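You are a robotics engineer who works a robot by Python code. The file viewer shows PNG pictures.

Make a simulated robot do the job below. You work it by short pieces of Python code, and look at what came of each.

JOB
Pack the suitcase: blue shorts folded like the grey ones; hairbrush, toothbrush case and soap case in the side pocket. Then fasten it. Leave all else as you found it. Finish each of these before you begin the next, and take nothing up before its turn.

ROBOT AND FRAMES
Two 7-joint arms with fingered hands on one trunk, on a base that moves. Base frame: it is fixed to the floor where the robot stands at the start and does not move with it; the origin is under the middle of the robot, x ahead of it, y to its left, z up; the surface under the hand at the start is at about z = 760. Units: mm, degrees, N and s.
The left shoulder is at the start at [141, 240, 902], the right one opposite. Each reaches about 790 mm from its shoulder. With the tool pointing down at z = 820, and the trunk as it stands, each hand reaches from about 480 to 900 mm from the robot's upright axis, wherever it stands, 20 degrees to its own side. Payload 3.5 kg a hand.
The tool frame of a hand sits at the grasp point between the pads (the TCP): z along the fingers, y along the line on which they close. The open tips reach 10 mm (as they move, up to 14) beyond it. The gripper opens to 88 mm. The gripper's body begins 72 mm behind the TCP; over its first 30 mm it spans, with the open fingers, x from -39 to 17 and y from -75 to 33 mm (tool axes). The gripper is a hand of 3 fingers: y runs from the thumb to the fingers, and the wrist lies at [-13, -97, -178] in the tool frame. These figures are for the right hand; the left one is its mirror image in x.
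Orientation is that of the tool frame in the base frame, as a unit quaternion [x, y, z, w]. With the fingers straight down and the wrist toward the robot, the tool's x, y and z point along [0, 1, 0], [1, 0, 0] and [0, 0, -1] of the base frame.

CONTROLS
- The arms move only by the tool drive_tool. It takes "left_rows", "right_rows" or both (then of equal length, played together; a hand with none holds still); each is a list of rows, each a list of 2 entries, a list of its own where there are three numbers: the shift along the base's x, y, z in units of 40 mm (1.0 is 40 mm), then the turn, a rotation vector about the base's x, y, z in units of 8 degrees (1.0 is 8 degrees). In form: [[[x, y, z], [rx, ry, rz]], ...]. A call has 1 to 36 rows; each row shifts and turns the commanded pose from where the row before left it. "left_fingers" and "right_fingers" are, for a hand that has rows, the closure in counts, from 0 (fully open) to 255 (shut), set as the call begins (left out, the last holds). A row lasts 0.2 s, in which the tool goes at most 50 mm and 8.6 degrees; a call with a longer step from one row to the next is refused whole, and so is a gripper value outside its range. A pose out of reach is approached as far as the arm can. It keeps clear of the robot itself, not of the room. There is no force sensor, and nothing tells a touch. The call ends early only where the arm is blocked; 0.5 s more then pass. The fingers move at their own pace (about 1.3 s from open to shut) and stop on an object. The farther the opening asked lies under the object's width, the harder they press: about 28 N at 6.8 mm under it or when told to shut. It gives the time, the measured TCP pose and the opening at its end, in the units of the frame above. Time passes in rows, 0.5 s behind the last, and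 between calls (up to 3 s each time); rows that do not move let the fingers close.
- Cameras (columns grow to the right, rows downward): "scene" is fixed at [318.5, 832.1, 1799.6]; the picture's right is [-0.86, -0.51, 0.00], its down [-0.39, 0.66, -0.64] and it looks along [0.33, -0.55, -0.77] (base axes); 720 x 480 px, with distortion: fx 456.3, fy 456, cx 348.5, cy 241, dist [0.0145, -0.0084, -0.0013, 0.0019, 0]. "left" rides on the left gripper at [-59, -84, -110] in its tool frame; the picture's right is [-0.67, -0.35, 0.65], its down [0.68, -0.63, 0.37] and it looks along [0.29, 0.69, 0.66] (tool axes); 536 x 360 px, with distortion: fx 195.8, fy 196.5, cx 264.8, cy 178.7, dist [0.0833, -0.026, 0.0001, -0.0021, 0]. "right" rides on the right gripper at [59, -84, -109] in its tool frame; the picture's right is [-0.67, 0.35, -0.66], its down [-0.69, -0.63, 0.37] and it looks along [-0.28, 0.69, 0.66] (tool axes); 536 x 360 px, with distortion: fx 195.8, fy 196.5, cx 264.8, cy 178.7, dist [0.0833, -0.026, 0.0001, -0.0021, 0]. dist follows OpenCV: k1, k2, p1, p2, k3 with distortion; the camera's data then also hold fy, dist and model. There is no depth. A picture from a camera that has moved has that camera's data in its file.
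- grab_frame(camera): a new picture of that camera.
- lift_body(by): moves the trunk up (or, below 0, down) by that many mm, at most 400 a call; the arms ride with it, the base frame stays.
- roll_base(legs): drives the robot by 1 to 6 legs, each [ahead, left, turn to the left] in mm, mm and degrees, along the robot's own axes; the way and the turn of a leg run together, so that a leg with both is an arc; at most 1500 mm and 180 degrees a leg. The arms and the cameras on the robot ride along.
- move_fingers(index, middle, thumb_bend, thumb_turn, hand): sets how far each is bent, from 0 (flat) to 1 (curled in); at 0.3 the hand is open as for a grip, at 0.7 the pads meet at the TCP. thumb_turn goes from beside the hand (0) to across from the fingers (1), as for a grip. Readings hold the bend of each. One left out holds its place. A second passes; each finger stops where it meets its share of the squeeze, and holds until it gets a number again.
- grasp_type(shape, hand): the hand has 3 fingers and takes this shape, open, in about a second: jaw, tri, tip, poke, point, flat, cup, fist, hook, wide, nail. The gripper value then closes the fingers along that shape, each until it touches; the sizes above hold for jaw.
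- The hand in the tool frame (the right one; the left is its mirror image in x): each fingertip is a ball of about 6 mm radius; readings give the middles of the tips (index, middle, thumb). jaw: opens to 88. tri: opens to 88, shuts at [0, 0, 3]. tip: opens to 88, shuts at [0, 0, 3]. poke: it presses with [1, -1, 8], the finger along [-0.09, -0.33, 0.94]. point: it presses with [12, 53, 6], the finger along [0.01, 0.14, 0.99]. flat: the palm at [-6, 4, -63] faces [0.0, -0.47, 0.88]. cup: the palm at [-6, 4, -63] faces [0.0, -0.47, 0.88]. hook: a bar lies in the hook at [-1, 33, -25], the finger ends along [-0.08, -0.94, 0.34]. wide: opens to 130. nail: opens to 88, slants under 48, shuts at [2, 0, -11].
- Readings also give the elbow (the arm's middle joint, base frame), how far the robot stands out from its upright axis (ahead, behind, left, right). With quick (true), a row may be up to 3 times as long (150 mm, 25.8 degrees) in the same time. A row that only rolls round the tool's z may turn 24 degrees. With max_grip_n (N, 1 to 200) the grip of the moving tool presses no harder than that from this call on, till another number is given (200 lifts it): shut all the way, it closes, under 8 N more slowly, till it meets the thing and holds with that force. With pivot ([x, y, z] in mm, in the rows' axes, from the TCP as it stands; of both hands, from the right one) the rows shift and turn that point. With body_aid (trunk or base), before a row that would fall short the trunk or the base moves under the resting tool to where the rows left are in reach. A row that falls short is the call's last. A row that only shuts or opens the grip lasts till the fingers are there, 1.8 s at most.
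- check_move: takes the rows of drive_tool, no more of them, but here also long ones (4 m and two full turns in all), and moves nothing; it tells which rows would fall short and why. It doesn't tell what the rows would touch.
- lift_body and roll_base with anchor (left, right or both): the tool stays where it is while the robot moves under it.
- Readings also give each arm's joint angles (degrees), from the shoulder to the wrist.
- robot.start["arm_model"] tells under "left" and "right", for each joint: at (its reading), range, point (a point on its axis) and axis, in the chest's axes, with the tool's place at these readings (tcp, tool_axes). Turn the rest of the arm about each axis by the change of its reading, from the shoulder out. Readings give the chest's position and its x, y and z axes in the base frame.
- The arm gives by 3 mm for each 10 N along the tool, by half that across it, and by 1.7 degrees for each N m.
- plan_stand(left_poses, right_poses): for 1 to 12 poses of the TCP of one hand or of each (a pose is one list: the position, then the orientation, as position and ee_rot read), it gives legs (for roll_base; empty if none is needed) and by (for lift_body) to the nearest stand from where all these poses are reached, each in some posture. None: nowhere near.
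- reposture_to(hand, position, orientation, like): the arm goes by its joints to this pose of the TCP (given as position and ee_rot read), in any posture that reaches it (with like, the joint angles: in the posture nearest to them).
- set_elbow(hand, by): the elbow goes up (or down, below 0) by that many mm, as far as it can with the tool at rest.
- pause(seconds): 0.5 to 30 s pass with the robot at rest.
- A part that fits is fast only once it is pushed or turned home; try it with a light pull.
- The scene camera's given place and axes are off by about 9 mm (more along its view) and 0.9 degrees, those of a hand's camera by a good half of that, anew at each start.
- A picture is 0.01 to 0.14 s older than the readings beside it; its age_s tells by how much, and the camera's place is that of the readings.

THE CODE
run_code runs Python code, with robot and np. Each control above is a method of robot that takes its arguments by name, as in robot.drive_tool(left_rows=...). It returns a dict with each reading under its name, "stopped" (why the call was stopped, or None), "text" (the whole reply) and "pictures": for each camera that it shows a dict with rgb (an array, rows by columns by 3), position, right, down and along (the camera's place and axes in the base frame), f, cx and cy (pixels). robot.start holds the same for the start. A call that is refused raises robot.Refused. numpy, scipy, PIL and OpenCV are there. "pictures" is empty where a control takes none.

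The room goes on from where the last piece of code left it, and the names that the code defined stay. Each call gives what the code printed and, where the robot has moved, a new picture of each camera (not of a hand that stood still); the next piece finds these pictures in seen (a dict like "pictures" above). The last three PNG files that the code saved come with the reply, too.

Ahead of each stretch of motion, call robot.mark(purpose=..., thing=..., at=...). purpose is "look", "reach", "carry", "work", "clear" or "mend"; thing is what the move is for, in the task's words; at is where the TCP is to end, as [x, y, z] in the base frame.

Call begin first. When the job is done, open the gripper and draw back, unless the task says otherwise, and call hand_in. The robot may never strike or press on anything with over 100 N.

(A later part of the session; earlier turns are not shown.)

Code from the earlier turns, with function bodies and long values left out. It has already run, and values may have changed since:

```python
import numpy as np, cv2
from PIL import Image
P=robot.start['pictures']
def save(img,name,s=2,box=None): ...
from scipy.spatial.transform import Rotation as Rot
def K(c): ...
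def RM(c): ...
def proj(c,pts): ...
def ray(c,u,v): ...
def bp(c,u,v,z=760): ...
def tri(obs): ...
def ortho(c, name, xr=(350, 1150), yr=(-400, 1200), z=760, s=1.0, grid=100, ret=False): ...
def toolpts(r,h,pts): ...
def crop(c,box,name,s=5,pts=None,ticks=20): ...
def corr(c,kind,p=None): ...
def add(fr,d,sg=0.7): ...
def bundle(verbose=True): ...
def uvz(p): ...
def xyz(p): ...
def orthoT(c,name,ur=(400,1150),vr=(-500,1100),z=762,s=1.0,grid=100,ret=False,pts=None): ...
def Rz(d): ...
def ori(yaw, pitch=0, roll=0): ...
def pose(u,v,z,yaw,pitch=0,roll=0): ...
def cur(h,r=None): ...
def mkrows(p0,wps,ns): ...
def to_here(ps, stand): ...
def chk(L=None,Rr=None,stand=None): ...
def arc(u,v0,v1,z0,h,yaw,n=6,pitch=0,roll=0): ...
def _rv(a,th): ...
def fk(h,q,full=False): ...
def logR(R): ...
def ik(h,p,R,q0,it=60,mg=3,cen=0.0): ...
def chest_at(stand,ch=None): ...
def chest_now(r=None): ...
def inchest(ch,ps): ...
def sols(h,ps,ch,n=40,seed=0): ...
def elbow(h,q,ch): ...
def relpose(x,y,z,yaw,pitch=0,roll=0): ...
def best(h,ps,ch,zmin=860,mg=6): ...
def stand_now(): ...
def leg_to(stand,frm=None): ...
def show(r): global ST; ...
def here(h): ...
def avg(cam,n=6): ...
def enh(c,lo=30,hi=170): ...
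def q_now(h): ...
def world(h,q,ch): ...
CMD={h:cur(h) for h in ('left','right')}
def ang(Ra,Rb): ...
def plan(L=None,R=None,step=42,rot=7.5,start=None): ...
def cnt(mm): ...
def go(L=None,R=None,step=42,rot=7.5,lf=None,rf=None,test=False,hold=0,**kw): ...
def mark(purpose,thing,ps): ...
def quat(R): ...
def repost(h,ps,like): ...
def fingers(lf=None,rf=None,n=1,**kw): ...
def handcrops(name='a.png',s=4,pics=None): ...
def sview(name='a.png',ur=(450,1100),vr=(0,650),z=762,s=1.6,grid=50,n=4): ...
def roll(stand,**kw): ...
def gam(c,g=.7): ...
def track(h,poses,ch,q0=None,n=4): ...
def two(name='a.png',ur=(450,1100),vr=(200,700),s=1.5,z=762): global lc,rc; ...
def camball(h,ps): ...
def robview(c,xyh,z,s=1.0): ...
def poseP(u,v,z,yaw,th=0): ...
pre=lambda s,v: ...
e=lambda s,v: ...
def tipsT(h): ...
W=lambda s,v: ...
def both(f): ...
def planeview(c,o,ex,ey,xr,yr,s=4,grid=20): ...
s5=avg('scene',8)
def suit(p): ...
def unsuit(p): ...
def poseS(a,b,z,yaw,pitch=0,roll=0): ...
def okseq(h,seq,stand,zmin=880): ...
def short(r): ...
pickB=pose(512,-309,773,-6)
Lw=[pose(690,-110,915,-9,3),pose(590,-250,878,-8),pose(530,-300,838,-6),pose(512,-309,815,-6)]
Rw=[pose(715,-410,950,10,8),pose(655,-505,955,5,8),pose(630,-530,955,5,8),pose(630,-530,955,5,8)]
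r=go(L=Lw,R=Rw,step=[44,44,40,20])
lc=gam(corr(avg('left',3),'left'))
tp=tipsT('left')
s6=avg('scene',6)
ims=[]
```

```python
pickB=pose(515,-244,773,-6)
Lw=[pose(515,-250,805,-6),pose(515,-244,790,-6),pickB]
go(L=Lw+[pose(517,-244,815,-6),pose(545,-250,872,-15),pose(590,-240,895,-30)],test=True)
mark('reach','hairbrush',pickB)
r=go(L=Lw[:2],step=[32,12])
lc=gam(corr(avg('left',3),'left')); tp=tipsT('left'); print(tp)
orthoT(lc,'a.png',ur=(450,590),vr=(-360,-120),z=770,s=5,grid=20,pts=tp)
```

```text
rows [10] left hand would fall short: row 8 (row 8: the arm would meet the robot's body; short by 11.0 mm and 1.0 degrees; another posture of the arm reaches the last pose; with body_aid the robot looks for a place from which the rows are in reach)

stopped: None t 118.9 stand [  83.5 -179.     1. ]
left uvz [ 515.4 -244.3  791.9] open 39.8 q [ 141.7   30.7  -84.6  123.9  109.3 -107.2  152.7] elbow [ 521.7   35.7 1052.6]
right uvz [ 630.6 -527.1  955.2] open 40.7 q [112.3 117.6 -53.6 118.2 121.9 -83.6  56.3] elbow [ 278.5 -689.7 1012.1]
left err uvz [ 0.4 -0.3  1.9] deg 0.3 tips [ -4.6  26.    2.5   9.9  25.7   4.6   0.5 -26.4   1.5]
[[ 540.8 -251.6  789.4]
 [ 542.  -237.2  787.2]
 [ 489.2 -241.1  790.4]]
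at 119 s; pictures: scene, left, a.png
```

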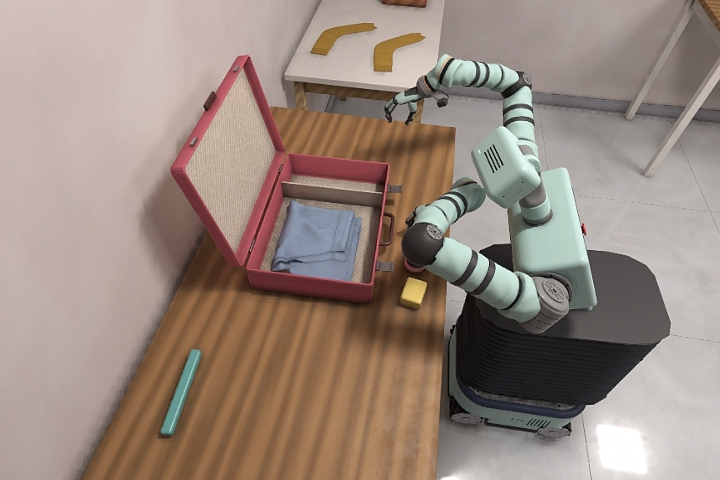

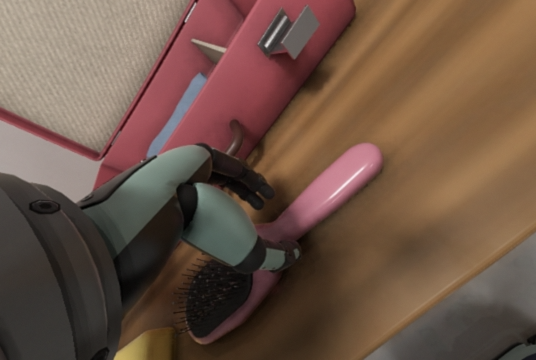

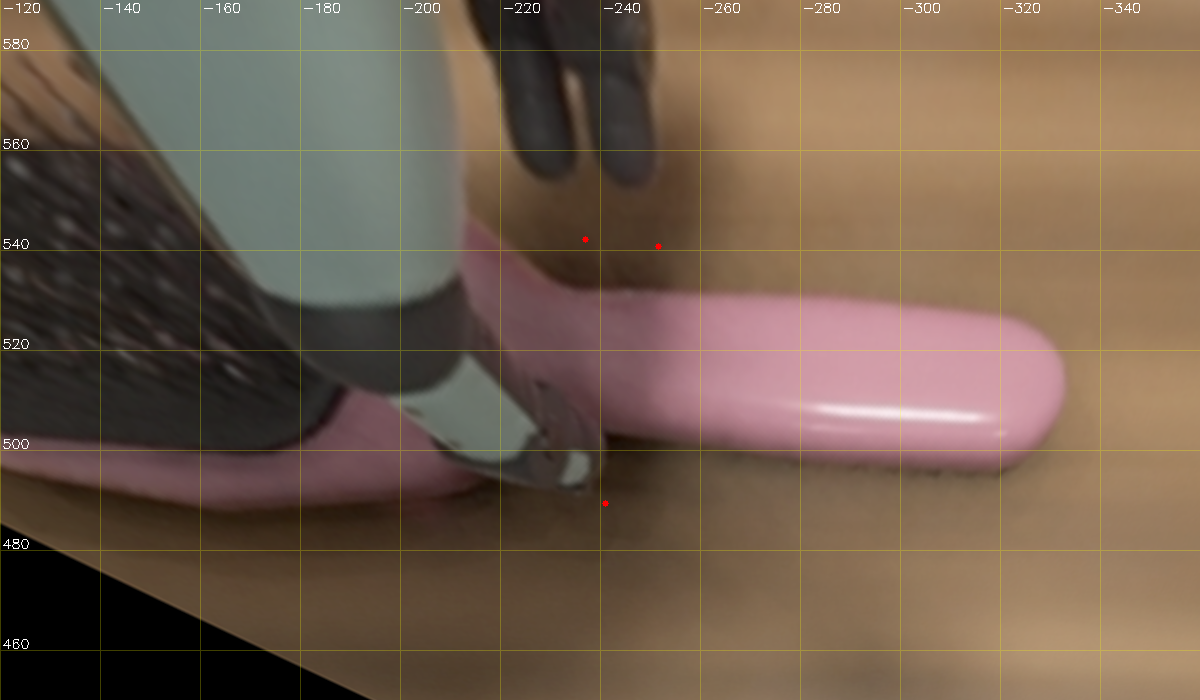

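```python
pickB=pose(516,-244,772,-6)
up=[pose(519,-244,800,-7,-2),pose(535,-243,850,-12,-7),pose(570,-238,890,-24,-8),pose(610,-225,900,-36,-8)]
go(L=[pickB]+up,test=True)
r=go(L=[pickB],step=10)
r=fingers(lf=255,n=4)
crop(gam(avg('left',2)),(150,110,420,360),'a.png',s=4)
```

```text
rows [8] every row is in reach

stopped: None t 119.8 stand [  83.5 -179.     1. ]
left uvz [ 516.2 -243.1  773.8] open 39.8 q [ 139.9   29.7  -86.4  124.3  106.1 -106.7  154. ] elbow [ 525.9   33.  1036.7]
right uvz [ 630.5 -527.1  955.3] open 40.7 q [112.3 117.6 -53.6 118.2 121.9 -83.6  56.3] elbow [ 278.5 -689.7 1012.1]
left err uvz [0.2 0.9 1.8] deg 0.1 tips [ -4.6  26.    2.5   9.9  25.7   4.6   0.5 -26.4   1.5]
stopped: None t 121.7 stand [  83.5 -179.     1. ]
left uvz [ 516.9 -243.6  772.8] open 14.1 q [ 139.9   29.6  -86.5  124.3  106.  -106.7  154.1] elbow [ 528.7   29.3 1040.8]
right uvz [ 630.5 -527.2  955.2] open 40.7 q [112.3 117.6 -53.6 118.2 121.9 -83.6  56.3] elbow [ 278.5 -689.7 1012.1]
left tips [ -3.7  12.6   2.9   9.   12.1   3.2  -0.1 -17.3   1.7] bend [0.63, 0.64, 0.6, 1.0]
right tips [  5.   26.6   2.4  -8.5  25.7   3.7  -0.6 -26.7   3.7] bend [0.52, 0.52, 0.52, 1.0]
at 122 s; pictures: scene, left, a.png
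```

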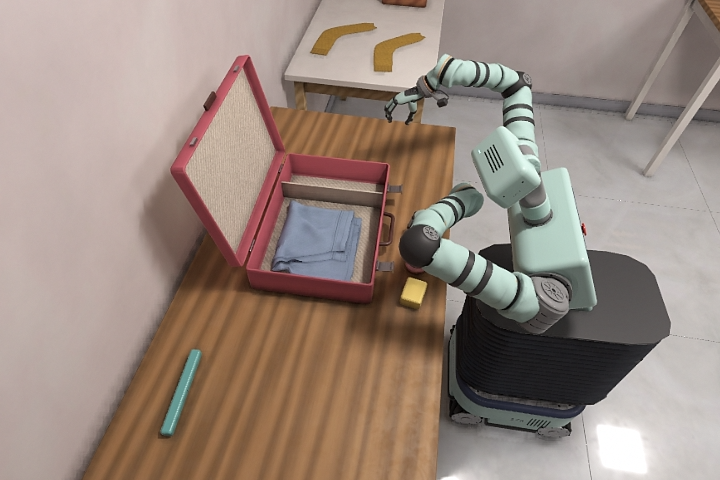

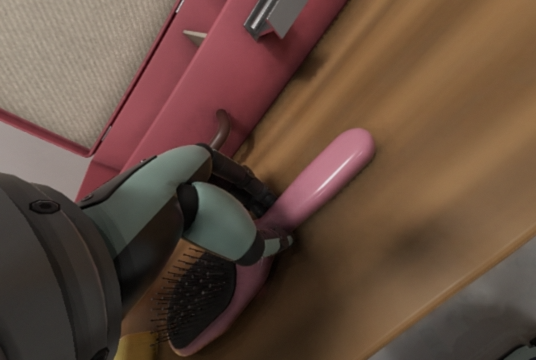

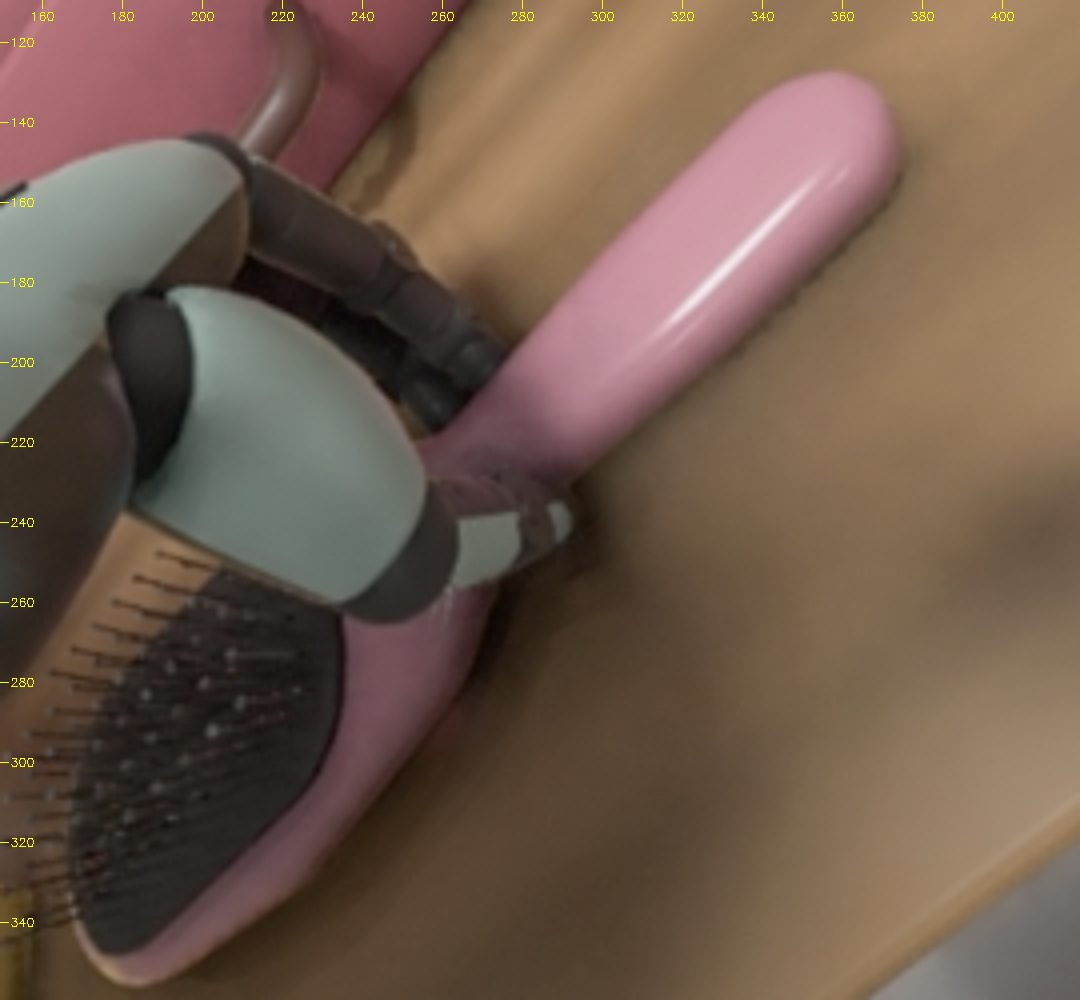

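```python
up=[pose(519,-244,800,-7,-2),pose(535,-245,850,-12,-7),pose(575,-260,890,-28,-8),pose(700,-330,900,-68,-8)]
mark('carry','hairbrush',poseS(172,-392,778,-90,-8))
r=go(L=up,step=[15,28,30,36])
crop(gam(avg('left',2)),(150,110,420,360),'a.png',s=3)
```

```text
stopped: None t 125.5 stand [  83.5 -179.     1. ]
left uvz [ 700.  -328.9  902.7] open 13.4 q [ 129.7   12.5  -48.7   47.5  115.2 -103.3   26.4] elbow [529.9 -38.2 980.6]
right uvz [ 630.5 -527.2  955.2] open 40.7 q [112.4 117.6 -53.4 118.2 122.1 -83.9  56.4] elbow [ 278.3 -689.7 1013.7]
left err uvz [0.  1.1 2.7] deg 0.2 tips [ -5.1  12.6   3.    8.5  13.5   2.8  -0.1 -17.3   1.7]
at 126 s; pictures: scene, left, a.png
```

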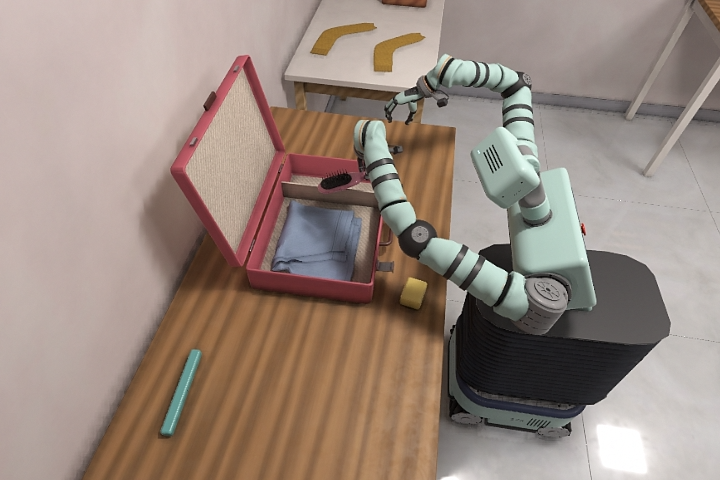

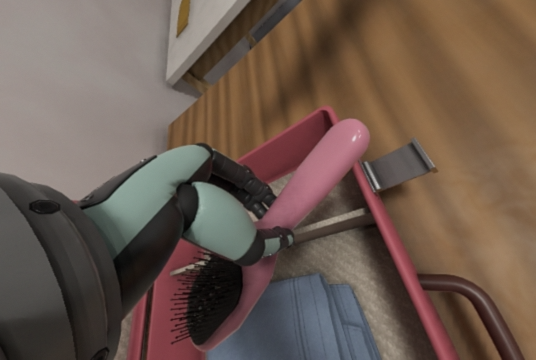

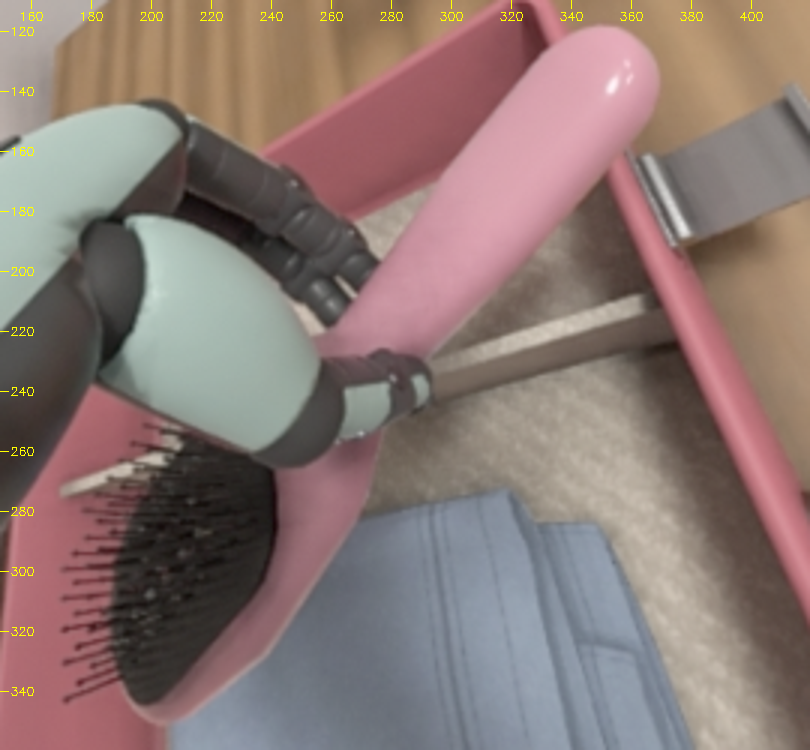

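```python
r=roll((105,-215,-34),anchor='left')
sc=gam(corr(avg('scene',4),'scene')); lc=gam(corr(avg('left',3),'left'))
crop(sc,(280,110,420,230),'a.png',s=8)
crop(lc,(150,100,420,360),'b.png',s=4)
```

```text
stopped: None t 131.1 stand [ 105.  -207.2  -33.2]
left uvz [ 700.7 -324.1  900.3] open 13.4 q [ 101.6   85.5  -39.   110.9  132.1 -105.4   53.1] elbow [650.8   8.9 972.2]
right uvz [ 355.7 -810.4  955.5] open 40.7 q [112.1 117.7 -53.9 118.2 121.7 -83.2  56.1] elbow [ -26.4 -743.9 1014.8]
at 131 s; pictures: scene, right, left, a.png, b.png
```

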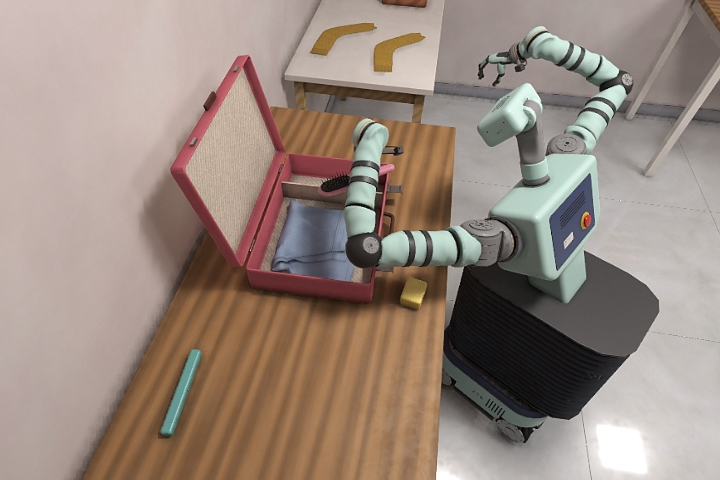

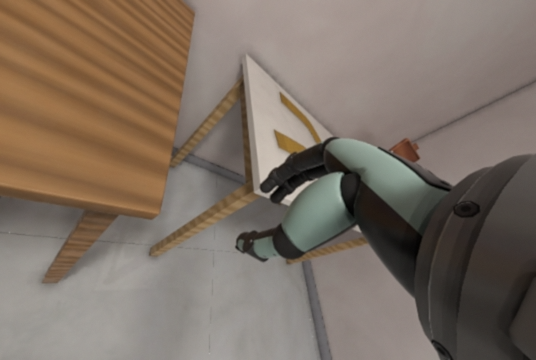

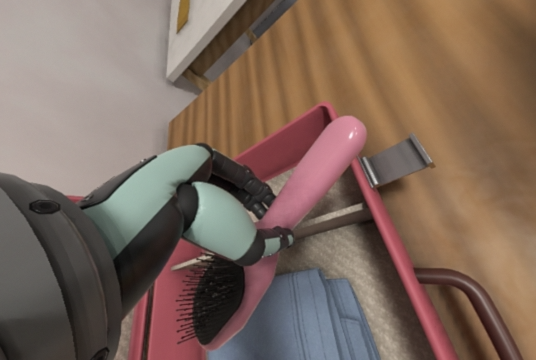

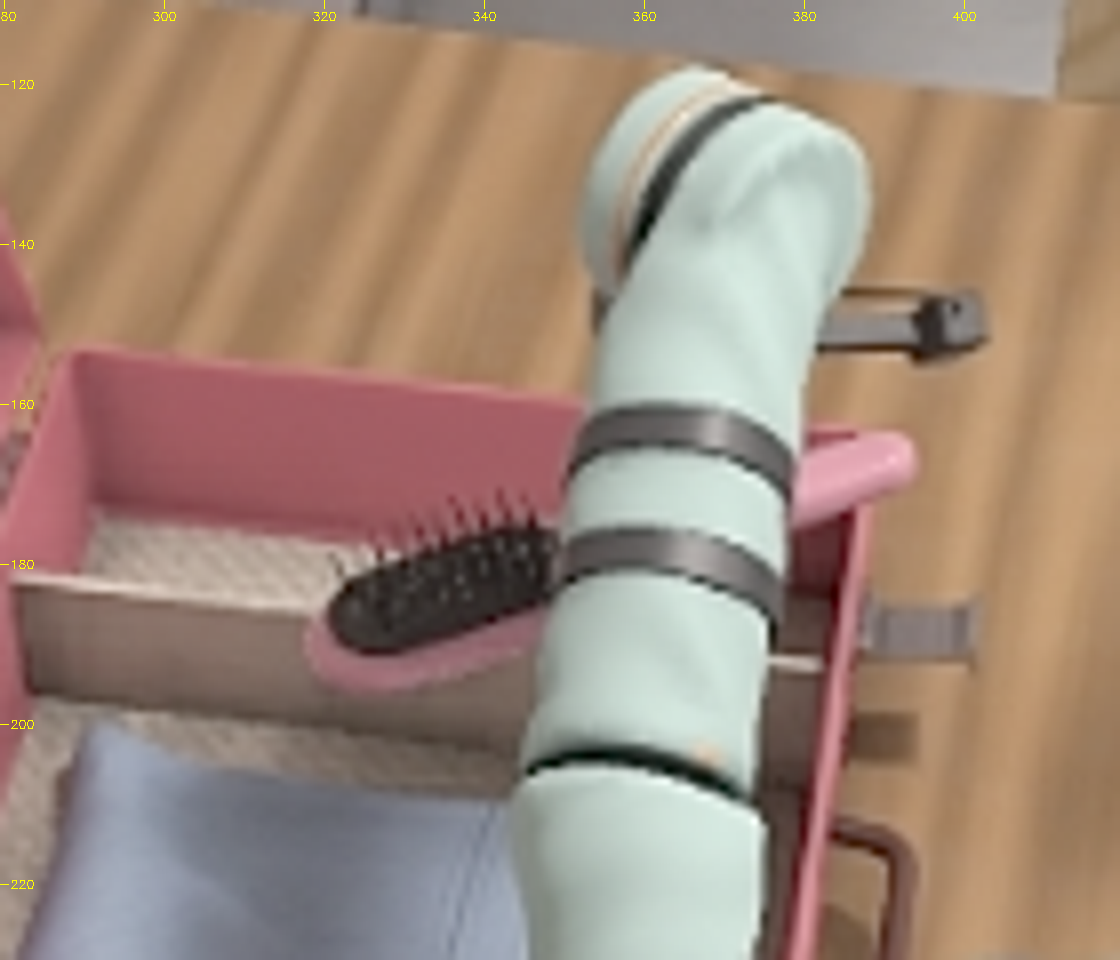

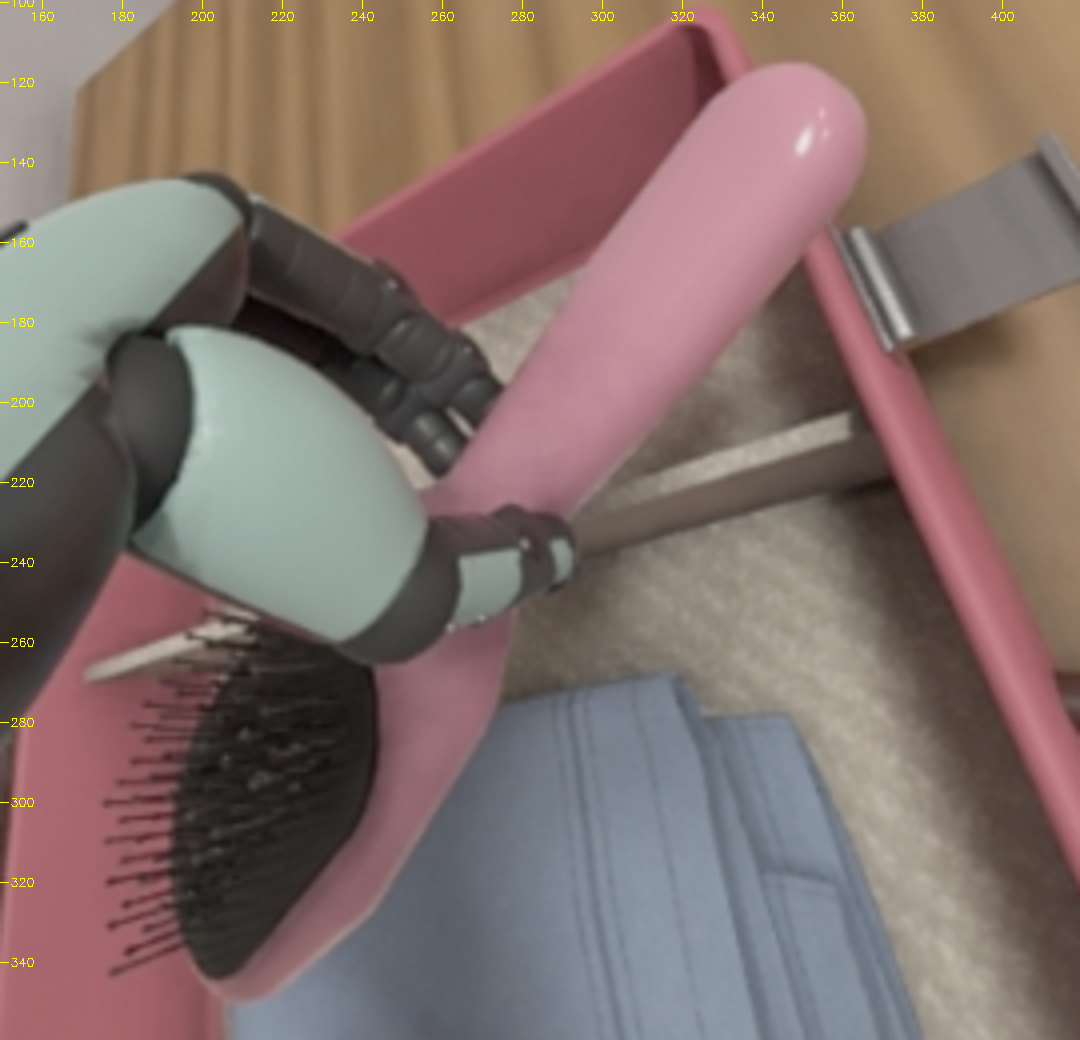

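```python
p,R=cur('left')
for n,o in dict(tail=[(sc,393.3,166.5),(lc,356,124)],tip=[(sc,318,190),(lc,205,348)]).items():
    a,b=tri(o); print(n,unsuit(a),b,'tool',(a-p)@R)
print('divider top',unsuit(bp(lc,171,269,827.5)),unsuit(bp(lc,361,205.5,827.5)),'right wall top inner',unsuit(bp(lc,238,161,851)),unsuit(bp(lc,320,107,851)),'floor',unsuit(bp(lc,266,181,765)),unsuit(bp(lc,298,165,765)))
print('front wall top',unsuit(bp(lc,378,208,851)),unsuit(bp(lc,415,292,851)))
```

```text
tail [ -15.5 -387.9  908.4] [0.3, 0.3] tool [-86.8   6.4  -9.4]
tip [ 183.9 -273.   881.8] [8.6, 8.6] tool [140.4 -25.8  22.8]
divider top [ 325.6 -356.5  827.5] [  11.3 -357.1  827.5] right wall top inner [ 132.6 -460.8  851. ] [   8.2 -464.5  851. ] floor [ 148.1 -461.1  765. ] [  83.  -461.2  765. ]
front wall top [  -2.7 -346.3  851. ] [  -1.1 -290.2  851. ]
at 131 s; pictures: none, as the robot has not moved
```

```python
# brush outline in the tool frame as it lay at the grasp
th=np.linspace(0,2*np.pi,40)
cush=np.stack([92+44*np.sign(np.cos(th))*np.abs(np.cos(th))**.75,-2+26*np.sign(np.sin(th))*np.abs(np.sin(th))**.75,np.full(40,-6.)],1)
xs=np.array([-89,-86,-78,-40,-5,8,25,60,100,125,140,146.]); ws=np.array([0,8,13,12,10,12,26,32,31,26,14,0.])
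yc=np.interp(xs,[-89,146],[4.4,-3.4])
outl=np.vstack([np.stack([xs,yc+ws,np.full(12,2.5)],1),np.stack([xs,yc-ws,np.full(12,2.5)],1)[::-1]])
piv=np.array([0,-1,2.5])
def brush(rv,sh=(0,0,0)): M=Rot.from_rotvec(np.radians(rv)).as_matrix(); return [p+((q-piv)@M.T+piv+sh)@R.T for q in (outl,cush)]
def draw(c,box,s,curves,name):
    im=np.ascontiguousarray(np.array(Image.fromarray(c['rgb']).crop(box).resize((int((box[2]-box[0])*s),int((box[3]-box[1])*s)),Image.BICUBIC)))
    for cu in curves:
        uv=(proj(c,cu)-box[:2]+.5)*s
        cv2.polylines(im,[uv.astype(np.int32)],False,(0,255,0),1)
    if name: Image.fromarray(im).save(name)
    return im
cu=brush([0,-8.5,-2.5],(0,-1,0))
draw(sc,(300,140,410,210),10,cu,'a.png'); draw(lc,(150,100,420,360),4,cu,'b.png');
```

```text
at 131 s; pictures: a.png, b.png
```

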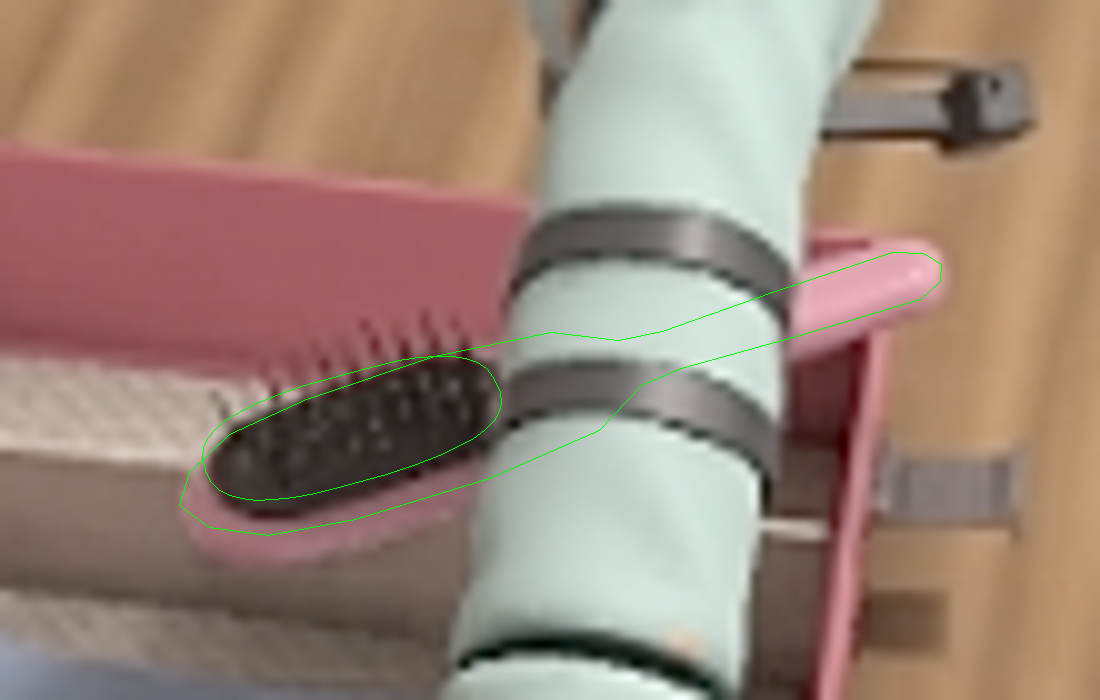

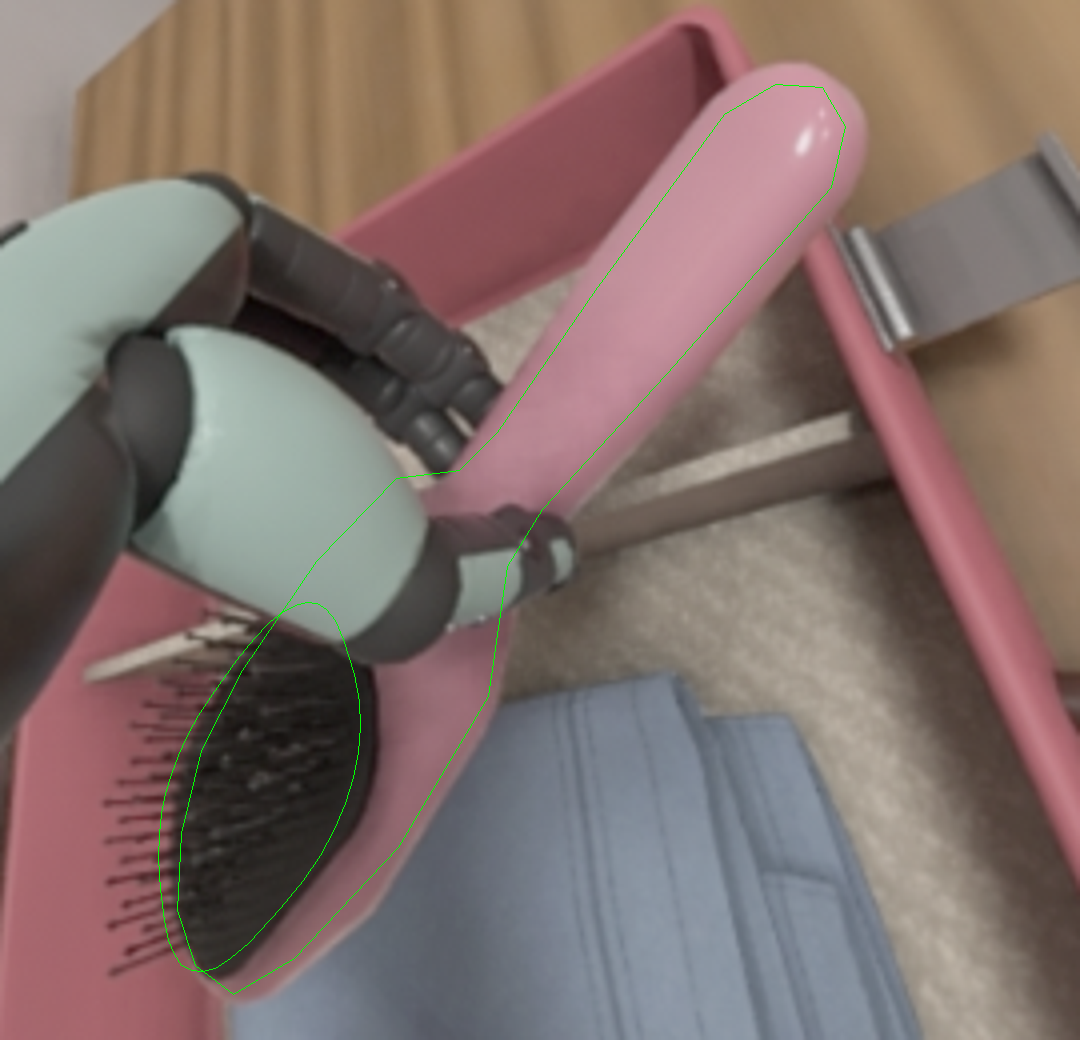

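```python
Lw=[poseS(150,-395,900,-90,-8,7),poseS(168,-399,875,-93.5,-8,8),poseS(168,-399,805,-93.5,-8,8)]
go(L=Lw+[poseS(171,-395,780,-93.5,-8,8)],test=True)
r=go(L=Lw,step=[34,20,22])
sc=gam(corr(avg('scene',4),'scene')); lc=gam(corr(avg('left',3),'left'))
p,R=cur('left'); cu=brush([0,-10,-3],(0,-1,0))
draw(sc,(260,120,410,230),7,cu,'a.png'); draw(lc,(120,60,450,360),3.5,cu,'b.png');
```

```text
rows [8] every row is in reach

stopped: stopped in row 10 (left hand): the arm was blocked; the commanded pose is now the measured one t 134.5 stand [ 104.7 -207.1  -33.1]
left uvz [ 805.  -371.4  816.1] open 13.3 q [ 92.5  69.2 -37.6  86.7 119.9 -99.1   5.8] elbow [675.2 -57.  903.1]
right uvz [ 355.1 -811.7  955.7] open 40.7 q [112.2 117.7 -53.8 118.2 121.8 -83.3  56.1] elbow [ -26.4 -743.9 1014.8]
left err uvz [-2.  -0.8 11.1] deg 0.4 tips [ -5.1  12.6   3.    8.6  11.8   3.2   1.2 -17.4   2.4]
at 135 s; pictures: scene, left, a.png, b.png
```

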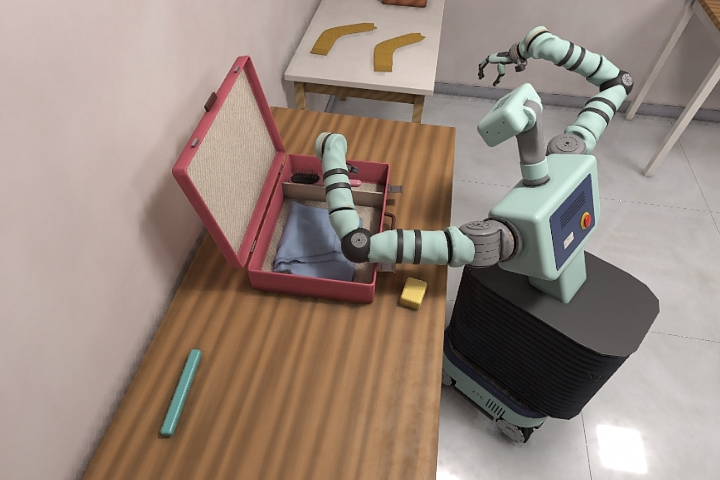

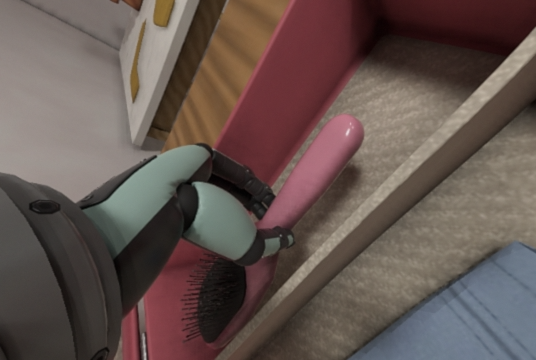

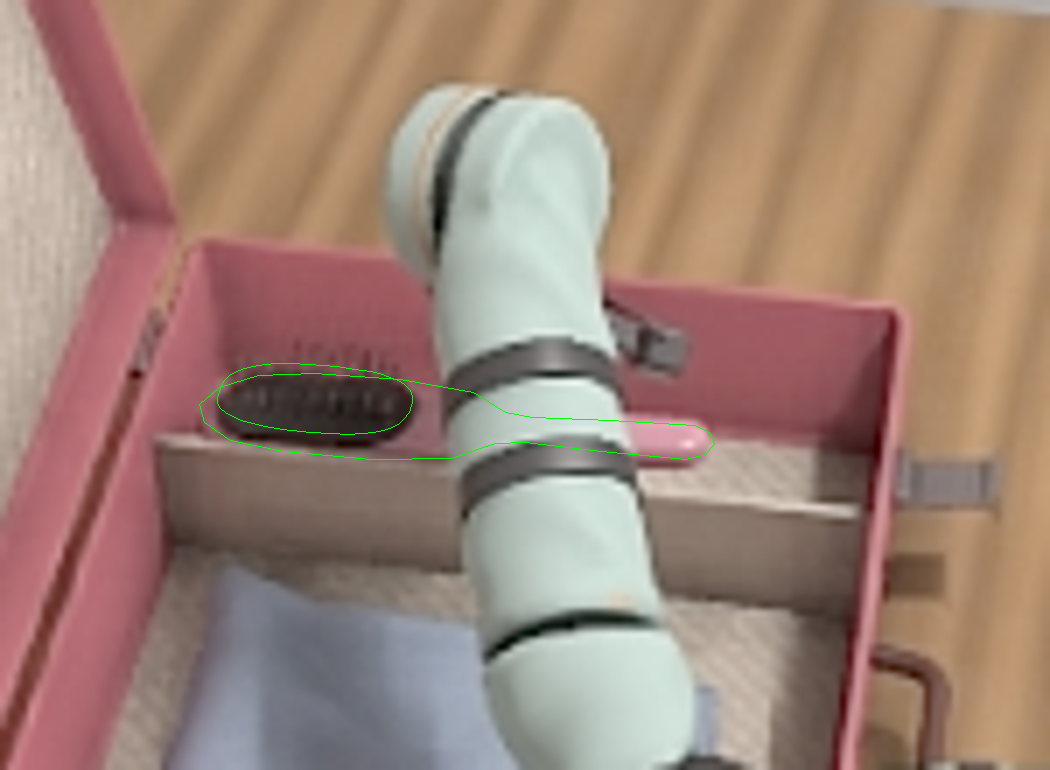

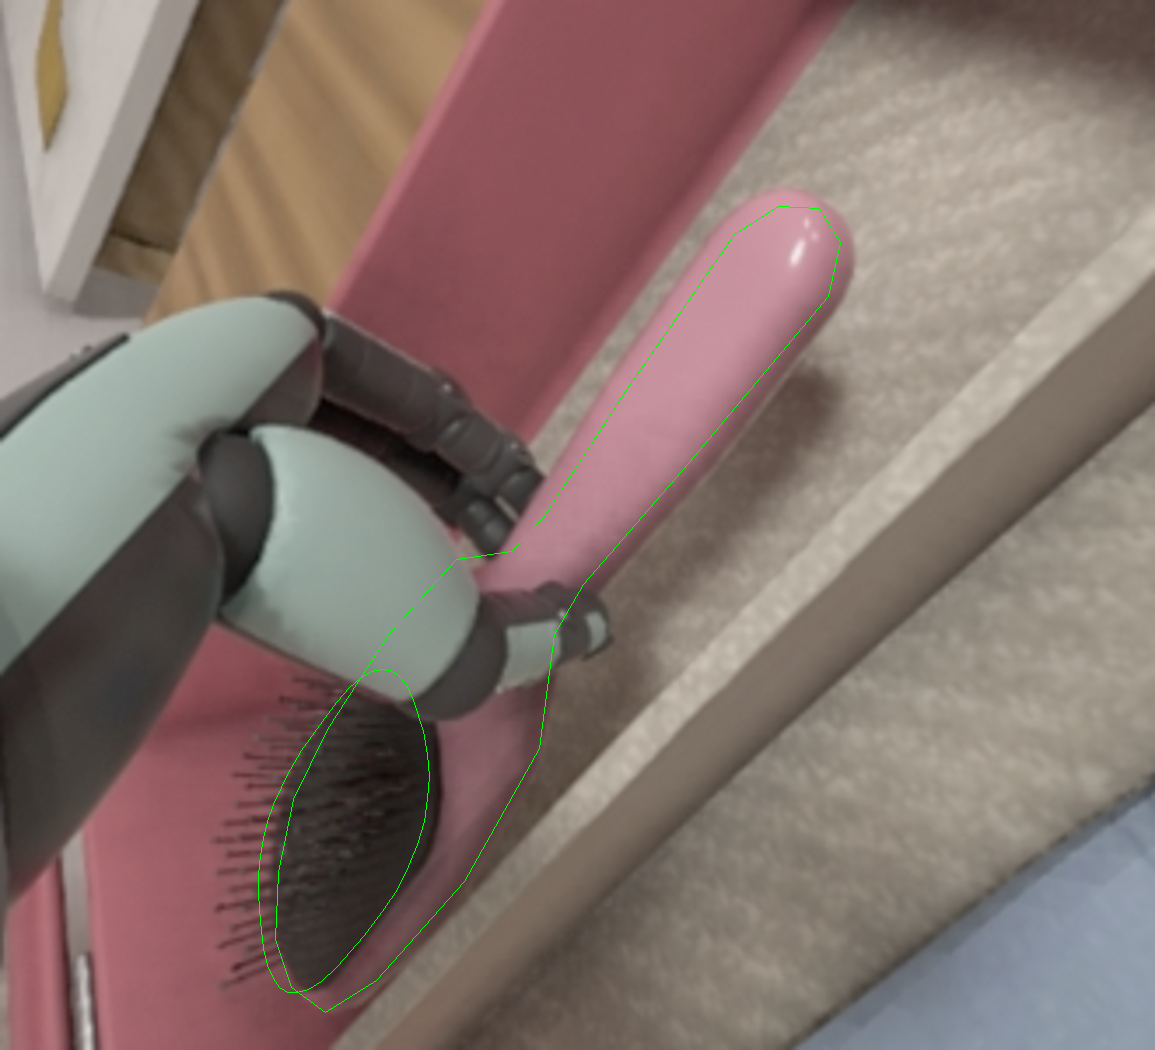

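```python
mark('mend','hairbrush',CMD['left'])
r=robot.set_elbow(hand='left',by=110); show(r); CMD['left']=cur('left')
s7=avg('scene',6)
def shift_of(ref,now,box):
    a=cv2.cvtColor(ref['rgb'],cv2.COLOR_RGB2GRAY).astype(np.float32); b=cv2.cvtColor(now['rgb'],cv2.COLOR_RGB2GRAY).astype(np.float32)
    k=8; x0,y0,x1,y1=box
    t=cv2.resize(a[y0:y1,x0:x1],None,fx=k,fy=k,interpolation=cv2.INTER_CUBIC); s=cv2.resize(b[y0-8:y1+8,x0-8:x1+8],None,fx=k,fy=k,interpolation=cv2.INTER_CUBIC)
    m=cv2.matchTemplate(s,t,cv2.TM_CCOEFF_NORMED); _,mx,_,loc=cv2.minMaxLoc(m); return (loc[0]/k-8,loc[1]/k-8,round(mx,2))
def suitshift(now):
    for n,(u,v) in dict(FL=(371.7,283.9),BL=(246.2,267.9),FRt=(388.4,163.5),BR=(287.7,153.5)).items():
        d=shift_of(P['scene'],now,(int(u)-7,int(v)-7,int(u)+8,int(v)+8)); c=corr(now,'scene')
        print(n,d,uvz(bp(c,u+d[0],v+d[1],851))-uvz(bp(c,u,v,851)))
suitshift(s6); print(); suitshift(s7)
crop(gam(s7),(230,120,450,320),'b.png',s=5)
```

```text
stopped: None t 136.0 stand [ 105.  -207.1  -33.2]
left uvz [ 805.3 -371.5  816.5] open 13.2 q [128.3  79.3 -94.3  87.7 133.5 -68.6 -11.1] elbow [ 653.1  -42.2 1013.5]
right uvz [ 355.5 -811.7  955.3] open 40.7 q [112.8 117.7 -54.4 118.2 121.7 -83.4  56.1] elbow [ -26.4 -743.9 1014.8]
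FL (-0.125, 0.0, 0.61) [0.3 0.1 0. ]
BL (0.0, 0.0, 1.0) [0. 0. 0.]
FRt (-0.125, 0.375, 0.82) [ 0.2  1.8 -0. ]
BR (0.125, 0.0, 0.99) [-0.4 -0.1  0. ]

FL (1.5, 0.375, 0.68) [-3.9  0.4  0. ]
BL (1.375, 1.0, 0.98) [-4.5  2.4  0. ]
FRt (0.375, 0.0, 0.99) [-1.2 -0.2 -0. ]
BR (0.125, 0.375, 0.97) [-0.9  1.7  0. ]
at 136 s; pictures: scene, b.png
```

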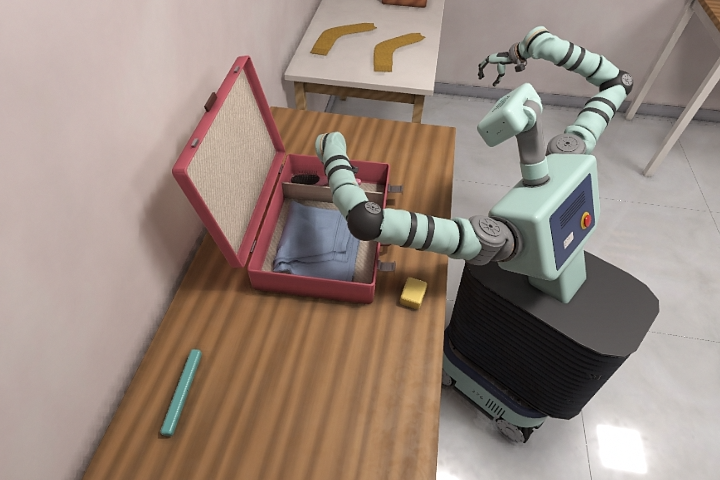

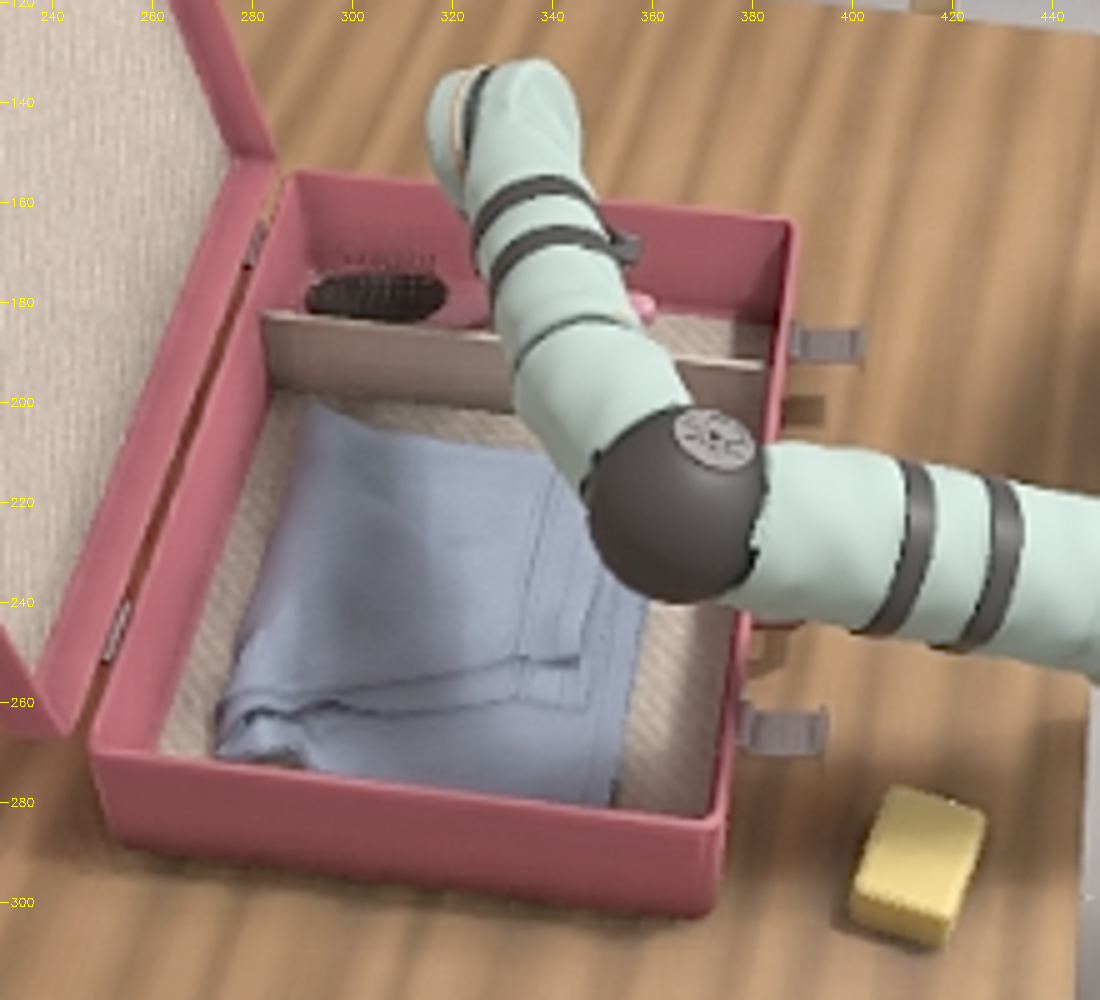

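```python
SA=1.85; SO=np.array([625.,24.2,0])
def armclear(h,poses,n=3):
    # predicted least height of the arm's axis (upper arm, forearm) where it is over the suitcase or the table
    ch=chest_now(); q=q_now(h); prev=CMD[h]; ms=1e9; mt=1e9
    for ps in poses:
        for t in np.linspace(0,1,n+1)[1:]:
            pp=prev[0]*(1-t)+ps[0]*t; RR=Rot.from_rotvec(Rot.from_matrix(ps[1]@prev[1].T).as_rotvec()*t).as_matrix()@prev[1]
            q,ep,er=ik(h,*inchest(ch,(pp,RR)),q); T,R_,pts=world(h,q,ch)
            ax=np.vstack([np.linspace(pts[1],pts[3],10),np.linspace(pts[3],pts[5],10)])
            s=unsuit(ax); u=uvz(ax)
            d=np.hypot(np.hypot(np.maximum(0,np.maximum(-s[:,0],s[:,0]-327)),np.maximum(0,np.maximum(s[:,1],-466-s[:,1]))),np.maximum(0,s[:,2]-SUITTOP))
            ms=min(ms,d.min()); mt=min(mt,np.hypot(np.maximum(0,435-u[:,0]),np.maximum(0,u[:,2]-762)).min())
        prev=ps
    print(h,'arm axis to suitcase %.0f, to table %.0f (radius ~55)'%(ms,mt),'end q',q,'elbow',uvz(pts[3]))
    return min(ms,mt)
SUITTOP=852
Lw=[poseS(170,-397,795,-93,-8,9),poseS(171,-395,781,-93,-8,9)]
armclear('left',Lw)
mark('carry','hairbrush',Lw[-1])
r=go(L=Lw,step=[14,7])
lc=gam(corr(avg('left',3),'left')); p,R=cur('left'); cu=brush([0,-10,-3],(0,-1,0))
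draw(lc,(120,60,450,360),3.5,cu,'b.png');
```

```text
left arm axis to suitcase 118, to table 169 (radius ~55) end q [123.8  79.4 -95.3  89.  129.  -62.1 -13.3] elbow [658.3 -42.3 998.8]
stopped: None t 137.3 stand [ 105.  -207.2  -33.2]
left uvz [ 809.  -365.5  781.5] open 13.2 q [123.8  80.  -94.2  89.7 129.2 -63.3 -12.6] elbow [657.  -38.2 999.4]
right uvz [ 355.4 -811.8  955.3] open 40.7 q [112.8 117.7 -54.4 118.2 121.7 -83.4  56.1] elbow [ -26.4 -743.9 1014.8]
left err uvz [ 0.3 -0.5  0.5] deg 0.4 tips [ -5.1  12.6   3.    8.6  11.8   3.2   1.2 -17.4   2.4]
at 137 s; pictures: scene, left, b.png
```

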